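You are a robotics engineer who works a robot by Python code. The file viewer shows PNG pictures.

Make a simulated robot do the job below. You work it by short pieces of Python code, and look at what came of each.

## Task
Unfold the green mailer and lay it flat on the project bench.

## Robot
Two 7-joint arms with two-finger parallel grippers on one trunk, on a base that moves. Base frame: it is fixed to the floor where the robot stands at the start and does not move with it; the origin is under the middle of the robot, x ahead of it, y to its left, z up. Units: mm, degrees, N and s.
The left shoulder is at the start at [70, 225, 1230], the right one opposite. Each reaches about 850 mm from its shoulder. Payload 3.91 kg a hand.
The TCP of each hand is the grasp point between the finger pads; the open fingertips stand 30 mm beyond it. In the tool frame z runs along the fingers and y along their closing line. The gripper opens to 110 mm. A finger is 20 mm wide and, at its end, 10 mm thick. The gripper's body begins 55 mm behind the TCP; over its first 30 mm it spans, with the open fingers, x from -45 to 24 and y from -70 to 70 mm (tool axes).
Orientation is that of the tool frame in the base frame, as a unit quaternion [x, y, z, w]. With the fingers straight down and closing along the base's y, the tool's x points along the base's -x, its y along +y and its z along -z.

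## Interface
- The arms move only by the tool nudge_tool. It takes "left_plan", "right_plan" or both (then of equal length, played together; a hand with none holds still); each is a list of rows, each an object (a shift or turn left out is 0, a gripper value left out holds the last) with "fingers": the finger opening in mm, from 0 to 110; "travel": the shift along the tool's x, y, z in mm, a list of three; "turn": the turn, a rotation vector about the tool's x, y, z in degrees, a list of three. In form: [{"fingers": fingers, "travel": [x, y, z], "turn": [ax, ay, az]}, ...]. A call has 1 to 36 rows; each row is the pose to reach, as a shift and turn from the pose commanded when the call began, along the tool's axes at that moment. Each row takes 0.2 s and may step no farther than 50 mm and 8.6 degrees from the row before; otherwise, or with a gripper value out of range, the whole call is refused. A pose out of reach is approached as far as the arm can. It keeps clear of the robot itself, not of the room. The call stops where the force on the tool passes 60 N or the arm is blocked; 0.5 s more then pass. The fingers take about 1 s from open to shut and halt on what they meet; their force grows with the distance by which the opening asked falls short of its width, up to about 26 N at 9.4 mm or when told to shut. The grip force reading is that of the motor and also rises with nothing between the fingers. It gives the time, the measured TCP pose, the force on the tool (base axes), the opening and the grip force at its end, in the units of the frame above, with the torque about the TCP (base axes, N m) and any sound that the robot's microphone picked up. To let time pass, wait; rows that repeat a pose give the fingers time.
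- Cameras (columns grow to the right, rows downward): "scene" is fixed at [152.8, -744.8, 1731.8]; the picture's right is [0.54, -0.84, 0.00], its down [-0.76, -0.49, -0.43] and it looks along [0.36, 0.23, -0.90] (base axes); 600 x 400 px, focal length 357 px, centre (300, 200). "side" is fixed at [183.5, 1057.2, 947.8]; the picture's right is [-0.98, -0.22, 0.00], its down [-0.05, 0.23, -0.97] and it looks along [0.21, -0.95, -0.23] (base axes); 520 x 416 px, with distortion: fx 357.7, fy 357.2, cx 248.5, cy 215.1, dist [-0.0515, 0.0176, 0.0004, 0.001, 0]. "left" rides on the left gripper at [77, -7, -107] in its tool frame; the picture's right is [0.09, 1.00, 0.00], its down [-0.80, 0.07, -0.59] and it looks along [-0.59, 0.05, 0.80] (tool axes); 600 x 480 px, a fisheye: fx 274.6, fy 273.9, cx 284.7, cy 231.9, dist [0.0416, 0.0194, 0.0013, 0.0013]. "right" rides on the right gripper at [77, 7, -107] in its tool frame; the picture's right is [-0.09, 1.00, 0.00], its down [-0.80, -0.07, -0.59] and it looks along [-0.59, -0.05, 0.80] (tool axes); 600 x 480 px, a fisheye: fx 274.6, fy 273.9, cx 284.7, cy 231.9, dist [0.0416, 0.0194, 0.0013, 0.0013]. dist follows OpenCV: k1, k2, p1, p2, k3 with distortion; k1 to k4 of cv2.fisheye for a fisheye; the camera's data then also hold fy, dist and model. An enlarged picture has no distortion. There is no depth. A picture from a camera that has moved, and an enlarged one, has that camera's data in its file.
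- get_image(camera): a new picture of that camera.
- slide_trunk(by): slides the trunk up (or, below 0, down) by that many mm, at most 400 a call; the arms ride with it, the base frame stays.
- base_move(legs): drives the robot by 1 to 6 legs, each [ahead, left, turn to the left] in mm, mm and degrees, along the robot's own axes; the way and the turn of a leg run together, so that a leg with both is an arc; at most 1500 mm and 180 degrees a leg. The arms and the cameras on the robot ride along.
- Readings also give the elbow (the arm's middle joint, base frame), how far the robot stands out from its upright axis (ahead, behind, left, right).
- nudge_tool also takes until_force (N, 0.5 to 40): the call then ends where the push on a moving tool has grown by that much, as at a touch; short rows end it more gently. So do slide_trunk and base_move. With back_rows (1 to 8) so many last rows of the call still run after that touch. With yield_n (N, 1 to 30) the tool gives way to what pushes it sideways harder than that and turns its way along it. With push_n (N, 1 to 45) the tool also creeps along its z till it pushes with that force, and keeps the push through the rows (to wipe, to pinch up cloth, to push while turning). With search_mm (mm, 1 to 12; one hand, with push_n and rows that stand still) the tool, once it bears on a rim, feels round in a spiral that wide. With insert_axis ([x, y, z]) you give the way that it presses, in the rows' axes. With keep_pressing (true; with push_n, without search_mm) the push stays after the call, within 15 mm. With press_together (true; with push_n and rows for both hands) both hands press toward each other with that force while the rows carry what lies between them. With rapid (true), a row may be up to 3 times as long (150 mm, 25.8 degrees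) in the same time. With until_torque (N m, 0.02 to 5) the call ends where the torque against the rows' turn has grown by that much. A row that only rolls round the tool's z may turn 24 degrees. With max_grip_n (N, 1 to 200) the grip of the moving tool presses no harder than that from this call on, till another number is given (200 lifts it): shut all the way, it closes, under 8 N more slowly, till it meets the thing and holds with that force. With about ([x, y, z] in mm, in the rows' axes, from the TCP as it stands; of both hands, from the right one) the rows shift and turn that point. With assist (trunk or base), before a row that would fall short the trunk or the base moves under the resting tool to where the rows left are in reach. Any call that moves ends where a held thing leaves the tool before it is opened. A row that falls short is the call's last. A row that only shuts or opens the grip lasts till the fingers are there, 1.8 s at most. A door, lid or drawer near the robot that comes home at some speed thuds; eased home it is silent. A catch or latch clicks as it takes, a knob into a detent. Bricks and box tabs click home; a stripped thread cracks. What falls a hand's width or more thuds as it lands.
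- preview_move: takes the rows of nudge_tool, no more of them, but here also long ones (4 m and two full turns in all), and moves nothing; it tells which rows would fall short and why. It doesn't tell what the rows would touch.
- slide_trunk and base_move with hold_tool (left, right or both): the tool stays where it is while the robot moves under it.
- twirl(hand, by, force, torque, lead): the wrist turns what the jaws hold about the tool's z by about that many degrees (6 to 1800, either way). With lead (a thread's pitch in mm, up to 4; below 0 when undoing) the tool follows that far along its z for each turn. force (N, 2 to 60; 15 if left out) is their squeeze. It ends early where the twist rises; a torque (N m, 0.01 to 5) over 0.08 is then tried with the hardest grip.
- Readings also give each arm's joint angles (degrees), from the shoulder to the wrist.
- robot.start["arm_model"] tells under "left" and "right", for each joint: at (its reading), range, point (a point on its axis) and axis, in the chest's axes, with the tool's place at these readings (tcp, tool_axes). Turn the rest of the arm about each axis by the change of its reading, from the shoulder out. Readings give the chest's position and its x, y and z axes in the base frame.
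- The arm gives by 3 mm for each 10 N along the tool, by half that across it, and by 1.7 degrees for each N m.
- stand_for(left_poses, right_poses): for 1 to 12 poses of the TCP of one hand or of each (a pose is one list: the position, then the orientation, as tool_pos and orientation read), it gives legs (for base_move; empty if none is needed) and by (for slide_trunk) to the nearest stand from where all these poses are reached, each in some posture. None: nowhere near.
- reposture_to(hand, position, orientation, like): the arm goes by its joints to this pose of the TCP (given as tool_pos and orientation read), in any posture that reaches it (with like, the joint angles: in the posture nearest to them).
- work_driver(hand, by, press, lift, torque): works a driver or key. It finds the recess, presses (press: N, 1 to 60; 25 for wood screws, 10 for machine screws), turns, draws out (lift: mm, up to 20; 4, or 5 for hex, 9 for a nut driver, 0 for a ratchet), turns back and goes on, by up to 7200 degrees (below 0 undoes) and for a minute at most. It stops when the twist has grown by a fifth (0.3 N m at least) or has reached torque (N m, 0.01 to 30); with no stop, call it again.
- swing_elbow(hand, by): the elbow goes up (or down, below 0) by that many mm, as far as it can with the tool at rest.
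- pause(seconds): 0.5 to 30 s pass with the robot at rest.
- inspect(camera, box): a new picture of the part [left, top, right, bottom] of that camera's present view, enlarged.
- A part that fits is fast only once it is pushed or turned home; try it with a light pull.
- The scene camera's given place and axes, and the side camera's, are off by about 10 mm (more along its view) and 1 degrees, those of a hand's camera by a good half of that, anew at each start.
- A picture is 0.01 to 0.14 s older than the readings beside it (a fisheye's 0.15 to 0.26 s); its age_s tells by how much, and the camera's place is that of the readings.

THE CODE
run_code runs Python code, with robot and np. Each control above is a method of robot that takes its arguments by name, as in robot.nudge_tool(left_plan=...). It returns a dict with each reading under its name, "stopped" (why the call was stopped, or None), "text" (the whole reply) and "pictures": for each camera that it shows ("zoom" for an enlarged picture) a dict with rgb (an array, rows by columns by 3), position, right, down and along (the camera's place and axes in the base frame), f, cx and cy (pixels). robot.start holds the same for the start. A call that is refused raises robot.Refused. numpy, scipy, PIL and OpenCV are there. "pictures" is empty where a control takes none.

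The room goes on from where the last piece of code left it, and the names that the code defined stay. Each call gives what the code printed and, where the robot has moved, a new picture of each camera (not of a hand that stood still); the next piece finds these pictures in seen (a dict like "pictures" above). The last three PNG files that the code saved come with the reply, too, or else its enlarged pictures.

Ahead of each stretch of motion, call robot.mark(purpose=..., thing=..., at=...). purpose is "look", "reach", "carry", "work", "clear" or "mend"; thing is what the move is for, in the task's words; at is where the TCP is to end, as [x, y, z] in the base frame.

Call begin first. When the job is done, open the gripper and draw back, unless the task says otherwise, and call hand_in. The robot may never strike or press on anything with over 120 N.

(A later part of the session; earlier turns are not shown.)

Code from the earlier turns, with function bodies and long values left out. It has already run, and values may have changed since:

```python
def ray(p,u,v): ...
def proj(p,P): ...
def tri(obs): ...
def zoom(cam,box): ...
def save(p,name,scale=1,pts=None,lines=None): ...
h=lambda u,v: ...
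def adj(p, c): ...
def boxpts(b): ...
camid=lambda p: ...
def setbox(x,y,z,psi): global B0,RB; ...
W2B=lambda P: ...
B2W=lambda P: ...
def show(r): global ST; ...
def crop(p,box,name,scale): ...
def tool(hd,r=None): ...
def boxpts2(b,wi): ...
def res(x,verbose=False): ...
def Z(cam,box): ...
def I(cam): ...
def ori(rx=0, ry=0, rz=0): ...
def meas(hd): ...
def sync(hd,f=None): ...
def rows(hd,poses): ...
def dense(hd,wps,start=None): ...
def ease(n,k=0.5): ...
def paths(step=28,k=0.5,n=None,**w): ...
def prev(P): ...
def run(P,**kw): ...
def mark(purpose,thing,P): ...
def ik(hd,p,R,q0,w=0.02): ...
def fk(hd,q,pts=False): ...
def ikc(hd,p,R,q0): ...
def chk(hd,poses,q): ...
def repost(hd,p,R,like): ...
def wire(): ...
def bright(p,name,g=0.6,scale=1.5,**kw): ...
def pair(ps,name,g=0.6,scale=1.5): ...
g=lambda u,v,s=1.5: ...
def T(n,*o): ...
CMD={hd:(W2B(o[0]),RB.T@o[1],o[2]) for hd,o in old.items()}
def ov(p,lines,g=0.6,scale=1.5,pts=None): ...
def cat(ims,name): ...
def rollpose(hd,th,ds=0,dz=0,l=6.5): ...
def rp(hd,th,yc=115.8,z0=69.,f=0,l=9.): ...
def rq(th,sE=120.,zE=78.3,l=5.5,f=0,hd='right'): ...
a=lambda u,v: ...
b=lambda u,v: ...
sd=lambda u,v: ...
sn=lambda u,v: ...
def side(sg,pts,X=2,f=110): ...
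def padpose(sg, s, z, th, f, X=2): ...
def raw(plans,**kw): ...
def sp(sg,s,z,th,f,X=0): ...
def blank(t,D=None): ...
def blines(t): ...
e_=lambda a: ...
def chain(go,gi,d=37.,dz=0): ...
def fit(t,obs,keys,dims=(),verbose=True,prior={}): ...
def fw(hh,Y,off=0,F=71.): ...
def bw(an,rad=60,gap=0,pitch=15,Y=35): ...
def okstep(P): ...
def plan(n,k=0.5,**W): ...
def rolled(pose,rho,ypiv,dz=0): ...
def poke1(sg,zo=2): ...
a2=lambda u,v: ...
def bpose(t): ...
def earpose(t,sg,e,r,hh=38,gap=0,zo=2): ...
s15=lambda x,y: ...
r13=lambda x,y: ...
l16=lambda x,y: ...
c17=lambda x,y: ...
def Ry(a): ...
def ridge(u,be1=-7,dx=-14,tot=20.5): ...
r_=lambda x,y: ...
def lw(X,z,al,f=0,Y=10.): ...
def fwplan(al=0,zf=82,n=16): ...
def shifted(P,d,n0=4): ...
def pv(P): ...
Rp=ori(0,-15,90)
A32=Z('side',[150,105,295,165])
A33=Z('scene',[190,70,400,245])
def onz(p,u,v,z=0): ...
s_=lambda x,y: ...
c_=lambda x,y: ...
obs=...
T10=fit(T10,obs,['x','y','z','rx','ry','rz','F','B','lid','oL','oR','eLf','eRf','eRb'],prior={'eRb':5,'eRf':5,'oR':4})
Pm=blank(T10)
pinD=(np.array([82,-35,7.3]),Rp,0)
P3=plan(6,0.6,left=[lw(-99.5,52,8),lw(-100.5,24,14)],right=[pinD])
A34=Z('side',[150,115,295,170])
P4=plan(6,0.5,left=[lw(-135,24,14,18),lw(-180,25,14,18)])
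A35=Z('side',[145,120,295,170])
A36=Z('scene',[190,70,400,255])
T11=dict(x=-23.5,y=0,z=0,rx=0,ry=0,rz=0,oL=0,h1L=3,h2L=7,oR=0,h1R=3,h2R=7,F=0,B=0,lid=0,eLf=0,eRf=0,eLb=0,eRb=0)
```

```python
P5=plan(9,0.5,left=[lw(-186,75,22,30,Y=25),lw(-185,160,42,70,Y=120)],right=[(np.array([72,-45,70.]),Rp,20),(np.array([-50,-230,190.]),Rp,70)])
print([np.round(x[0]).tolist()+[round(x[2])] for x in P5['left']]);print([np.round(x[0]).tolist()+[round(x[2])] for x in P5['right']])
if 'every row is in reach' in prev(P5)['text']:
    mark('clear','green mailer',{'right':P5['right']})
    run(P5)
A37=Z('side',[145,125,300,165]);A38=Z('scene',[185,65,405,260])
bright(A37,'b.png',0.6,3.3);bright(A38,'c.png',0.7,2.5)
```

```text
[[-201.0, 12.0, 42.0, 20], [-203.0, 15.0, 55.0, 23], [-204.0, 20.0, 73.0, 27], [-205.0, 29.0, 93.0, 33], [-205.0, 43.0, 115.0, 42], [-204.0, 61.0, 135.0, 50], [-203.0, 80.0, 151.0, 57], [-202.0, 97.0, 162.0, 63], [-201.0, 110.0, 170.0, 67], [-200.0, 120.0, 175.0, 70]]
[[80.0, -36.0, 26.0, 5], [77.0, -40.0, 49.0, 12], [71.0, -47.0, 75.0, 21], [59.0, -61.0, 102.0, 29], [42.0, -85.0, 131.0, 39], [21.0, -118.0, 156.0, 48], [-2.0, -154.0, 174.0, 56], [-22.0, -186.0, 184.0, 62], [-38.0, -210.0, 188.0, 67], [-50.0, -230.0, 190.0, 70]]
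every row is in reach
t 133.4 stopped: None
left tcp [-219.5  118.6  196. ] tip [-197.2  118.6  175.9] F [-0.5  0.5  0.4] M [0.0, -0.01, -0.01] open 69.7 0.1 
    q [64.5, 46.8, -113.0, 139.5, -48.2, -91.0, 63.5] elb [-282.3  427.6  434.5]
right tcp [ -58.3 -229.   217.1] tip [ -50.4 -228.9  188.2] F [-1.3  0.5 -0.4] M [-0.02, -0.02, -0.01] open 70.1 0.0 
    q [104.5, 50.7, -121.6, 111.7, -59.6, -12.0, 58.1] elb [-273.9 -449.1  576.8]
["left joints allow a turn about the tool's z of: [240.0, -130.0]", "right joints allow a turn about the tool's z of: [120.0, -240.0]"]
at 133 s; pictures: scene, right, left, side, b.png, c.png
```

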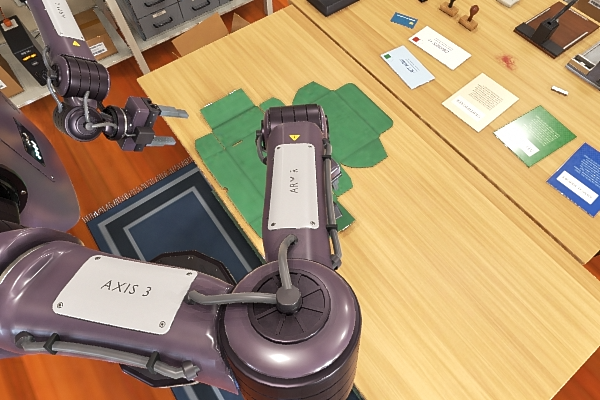

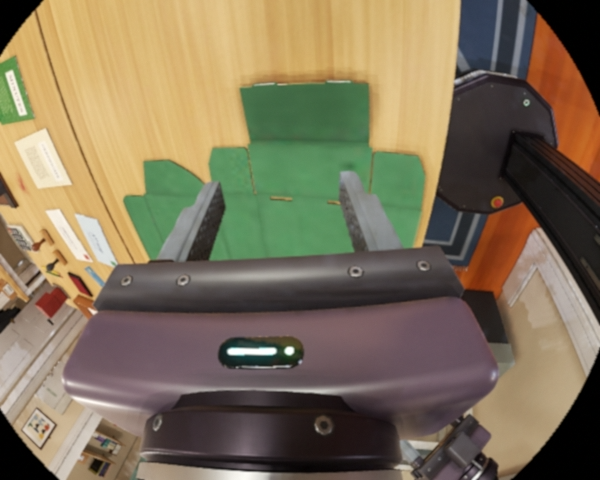

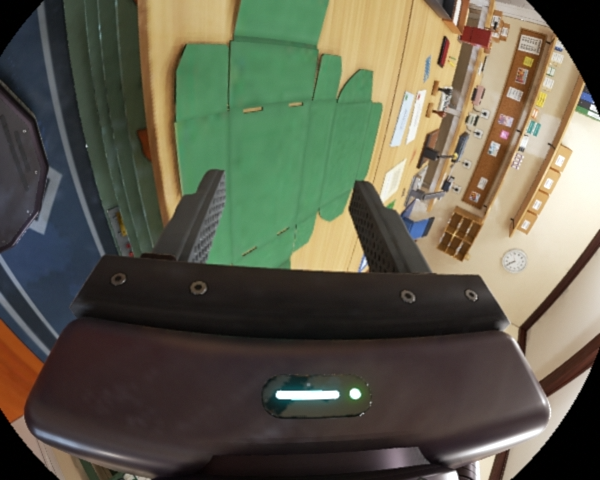

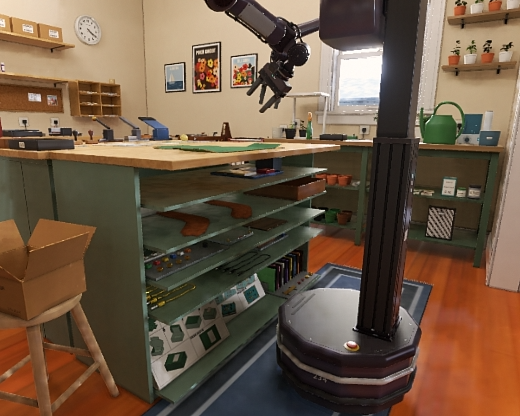

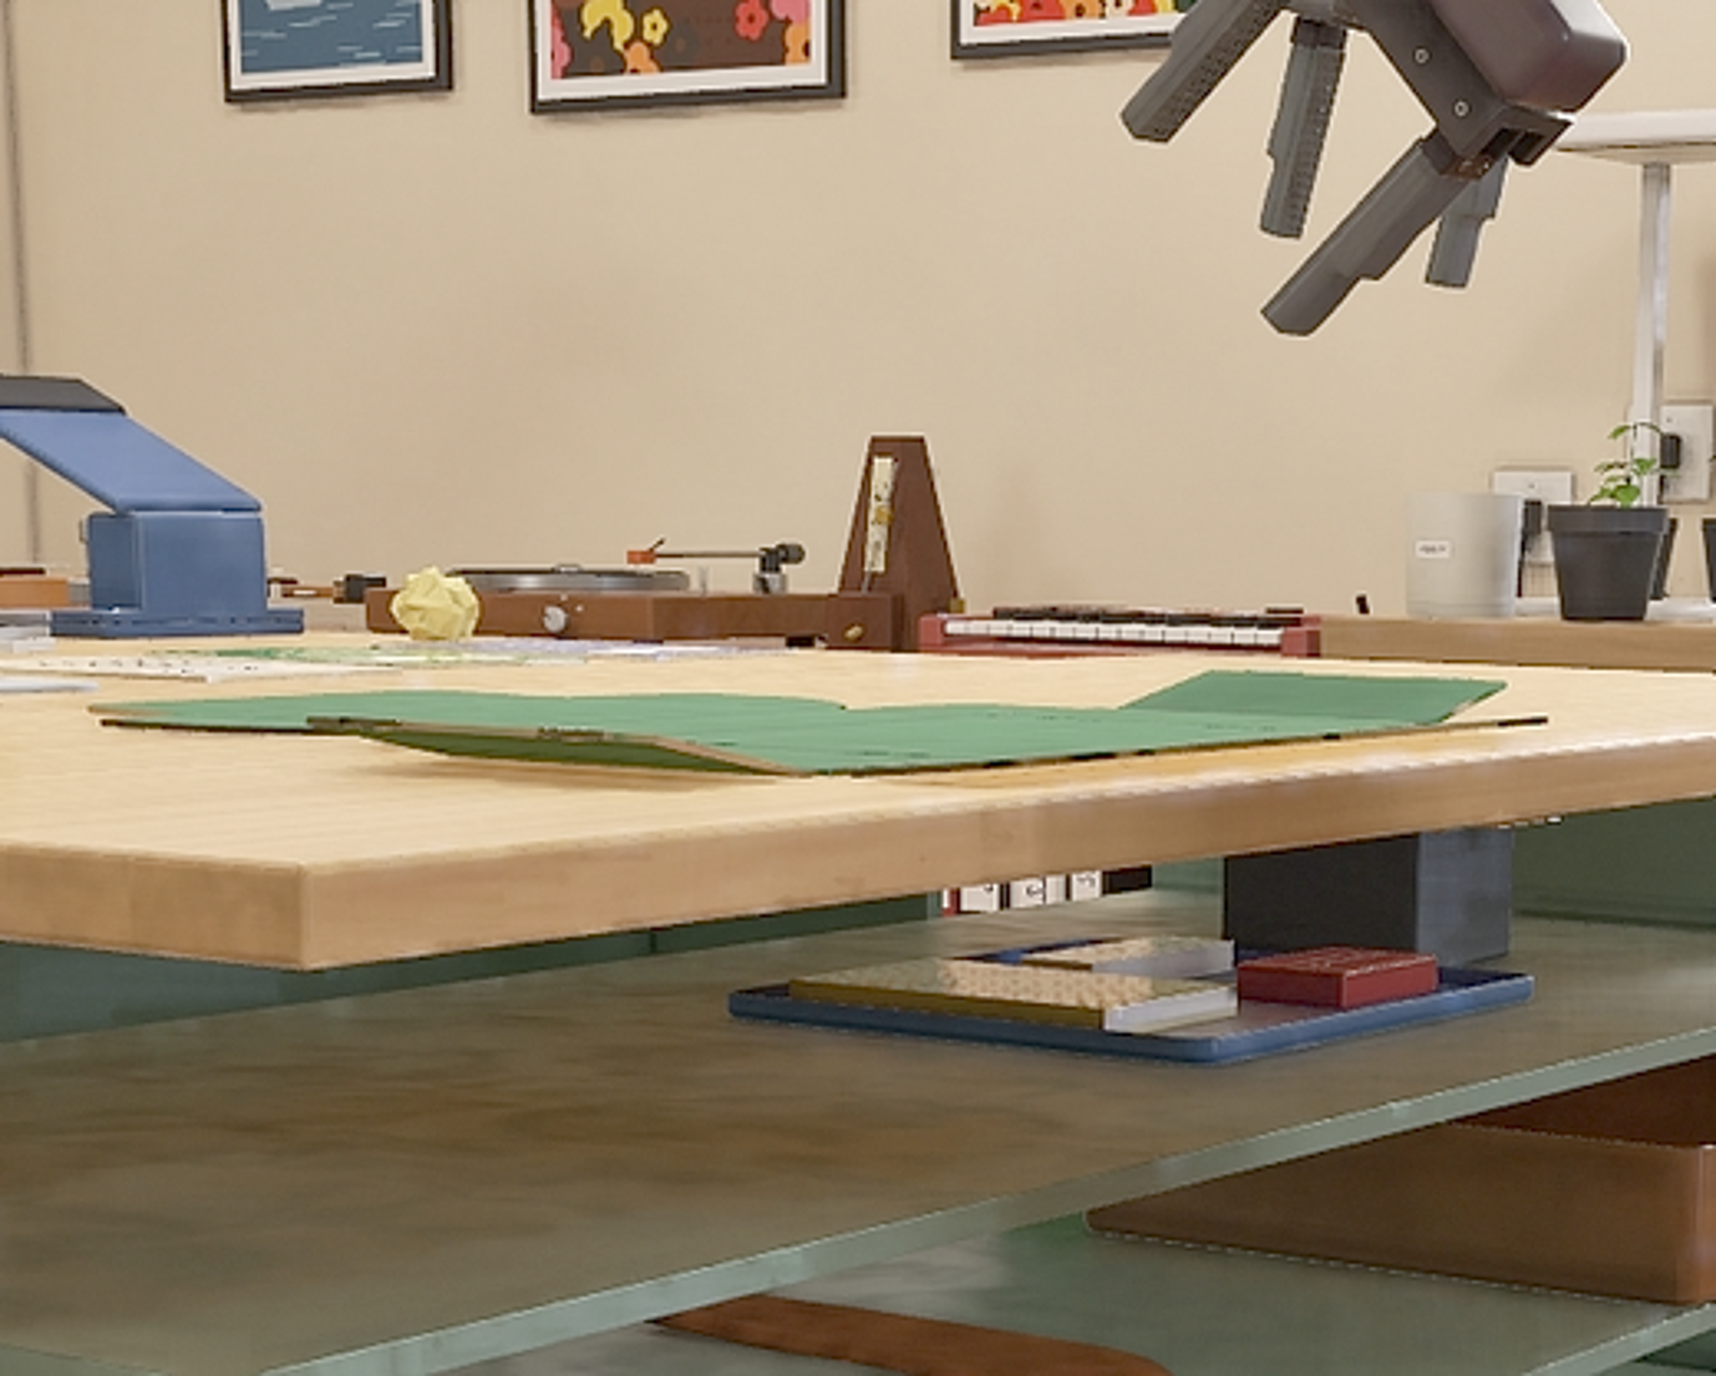

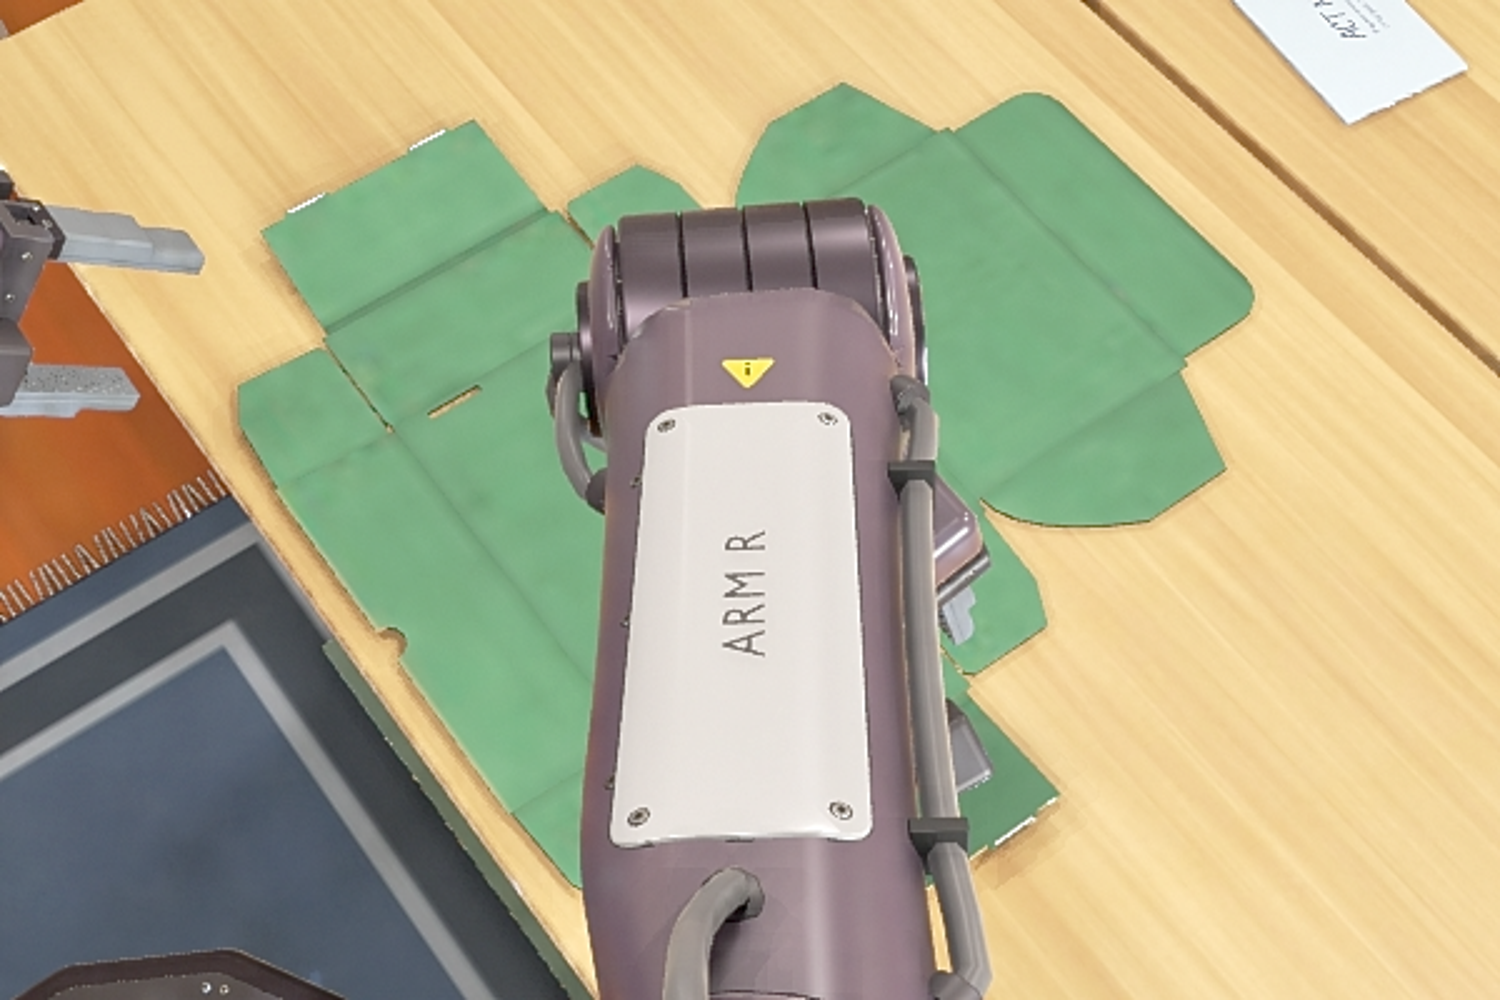

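```python
s_=lambda x,y:(A37,x/3.3,y/3.3);c_=lambda x,y:(A38,x/2.5,y/2.5)
obs=[('w1L',s_(101,721)),('ELb',s_(308,721)),('ELf',s_(655,738)),('H1Lf',s_(815,773)),('ERb',s_(1207,672)),('ERf',s_(1506,682)),('H1Rb',s_(1116,709)),('e3Rf',s_(1546,720)),('TLf',s_(1150,752)),
('ELf',c_(261,232)),('ELb',c_(475,120)),('H1Lb',c_(559,211)),('H1Lf',c_(324,340)),('w1L',c_(844,83)),('w0L',c_(769,124)),('w1R',c_(1226,468)),('w0R',c_(1150,521)),('ERb',c_(1058,793)),('H1Rb',c_(970,682)),('S0Lf',c_(389,428)),('TLf',c_(276,488)),('TRf',c_(508,813)),('e3Lf',c_(238,386)),('e3Lb',c_(638,165)),('e3Rb',c_(1046,626))]
TF=fit(T11,obs,['x','y','rz','F','B','lid','oL','h2L','oR','h2R','eLf','eRf'],prior={'oL':2,'oR':2})
Pm=blank(TF)
for k in ['ELf','ELb','ERf','ERb','TLf','TRf','e3Lf','e3Rf','l2L','l2R','w1L','w1R']: print(k,Pm[k].round(1))
st=robot.start['pictures'];now={c:robot.get_image(camera=c)['pictures'][c] for c in('scene','side')}
pair([st['scene'],now['scene']],'a.png',0.8,1.5);pair([st['side'],now['side']],'b.png',0.7,1.7)
```

```text
{'x': -22.9, 'y': -2.9, 'rz': -0.5, 'F': 5.6, 'B': 1.7, 'lid': -1.9, 'oL': 0.1, 'h2L': 7.9, 'oR': 1.3, 'h2R': 6.2, 'eLf': 1.3, 'eRf': -0.4} {}
rms 2.8 [('H1Rb', 8.1), ('e3Lb', 4.7), ('e3Rb', 5.8)]
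[[-0.1, -0.4, 1.0], [-0.1, 0.4, -0.2]]
ELf [-93.6 270.8  15.7]
ELb [ 52.4 269.5  15.7]
ERf [ -98.2 -275.5   16.5]
ERb [  47.8 -276.7   16.5]
TLf [-176.1  116.8    8.7]
TRf [-178.1 -120.     8.7]
e3Lf [-161.8  190.7    9.1]
e3Rf [-165.3 -194.1    6.9]
l2L [359.4  99.9   2.6]
l2R [ 357.6 -112.1    2.6]
w1L [258.  171.7   3. ]
w1R [ 255.  -182.2    3. ]
at 133 s; pictures: a.png, b.png
```

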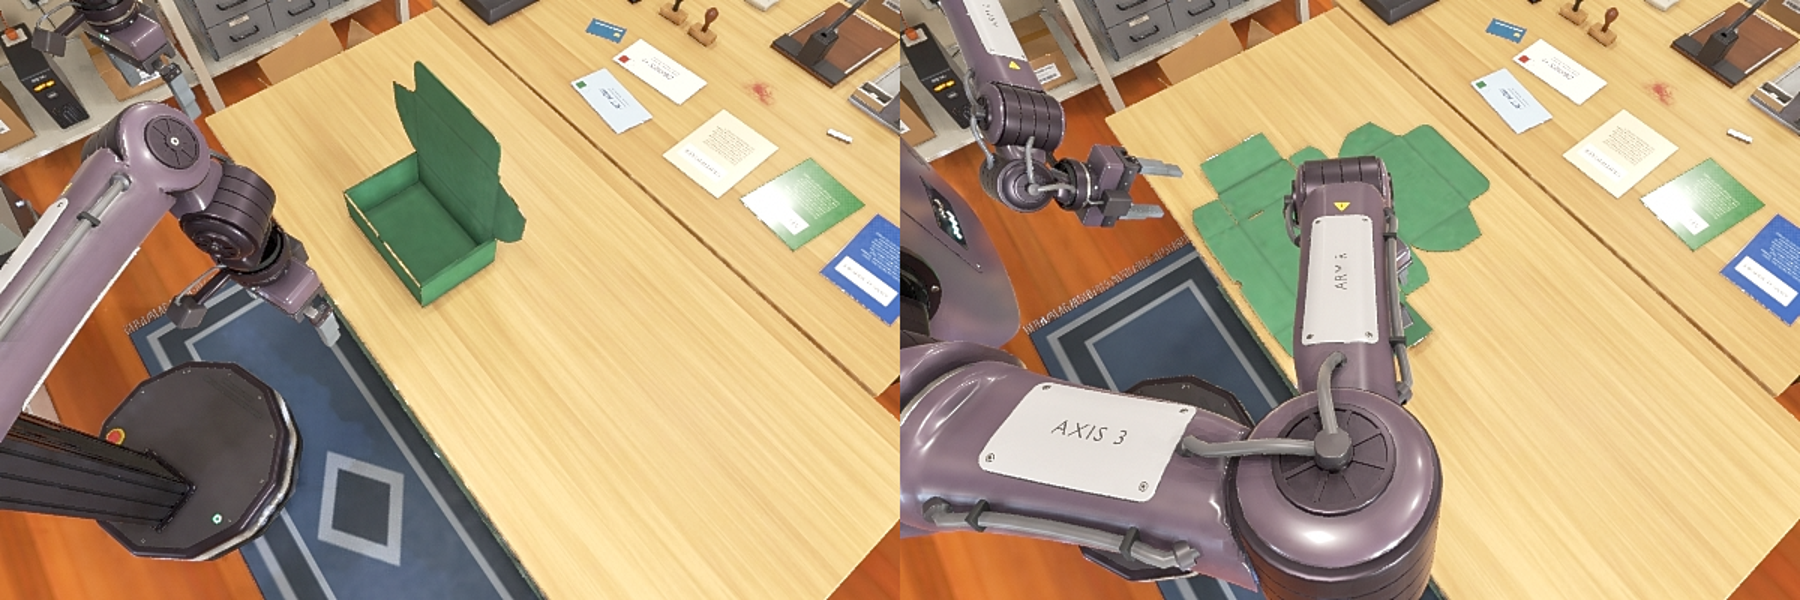

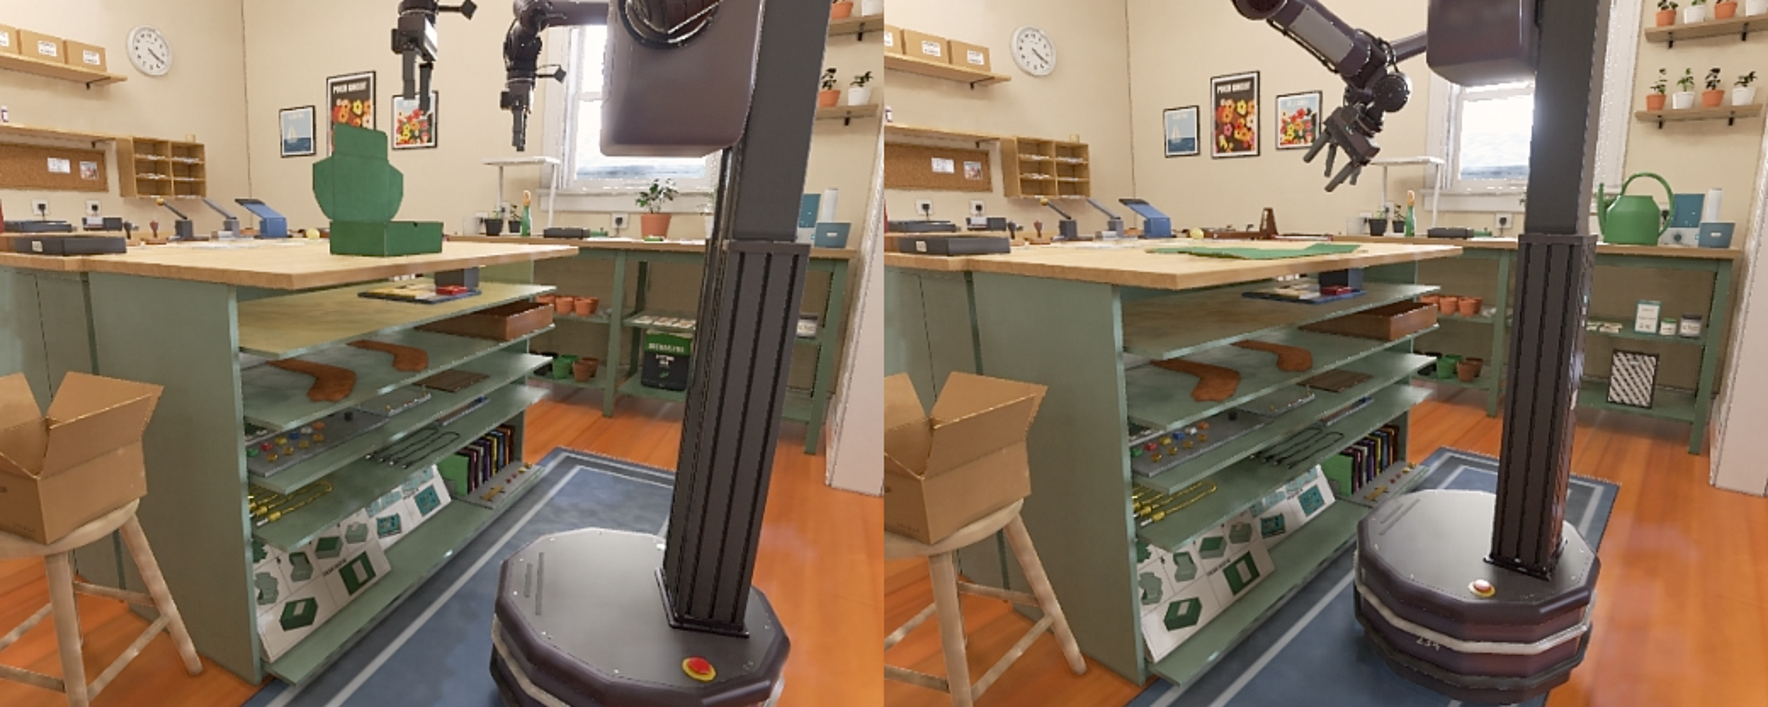

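Request:
hand_in()

```text
Handed in.
```

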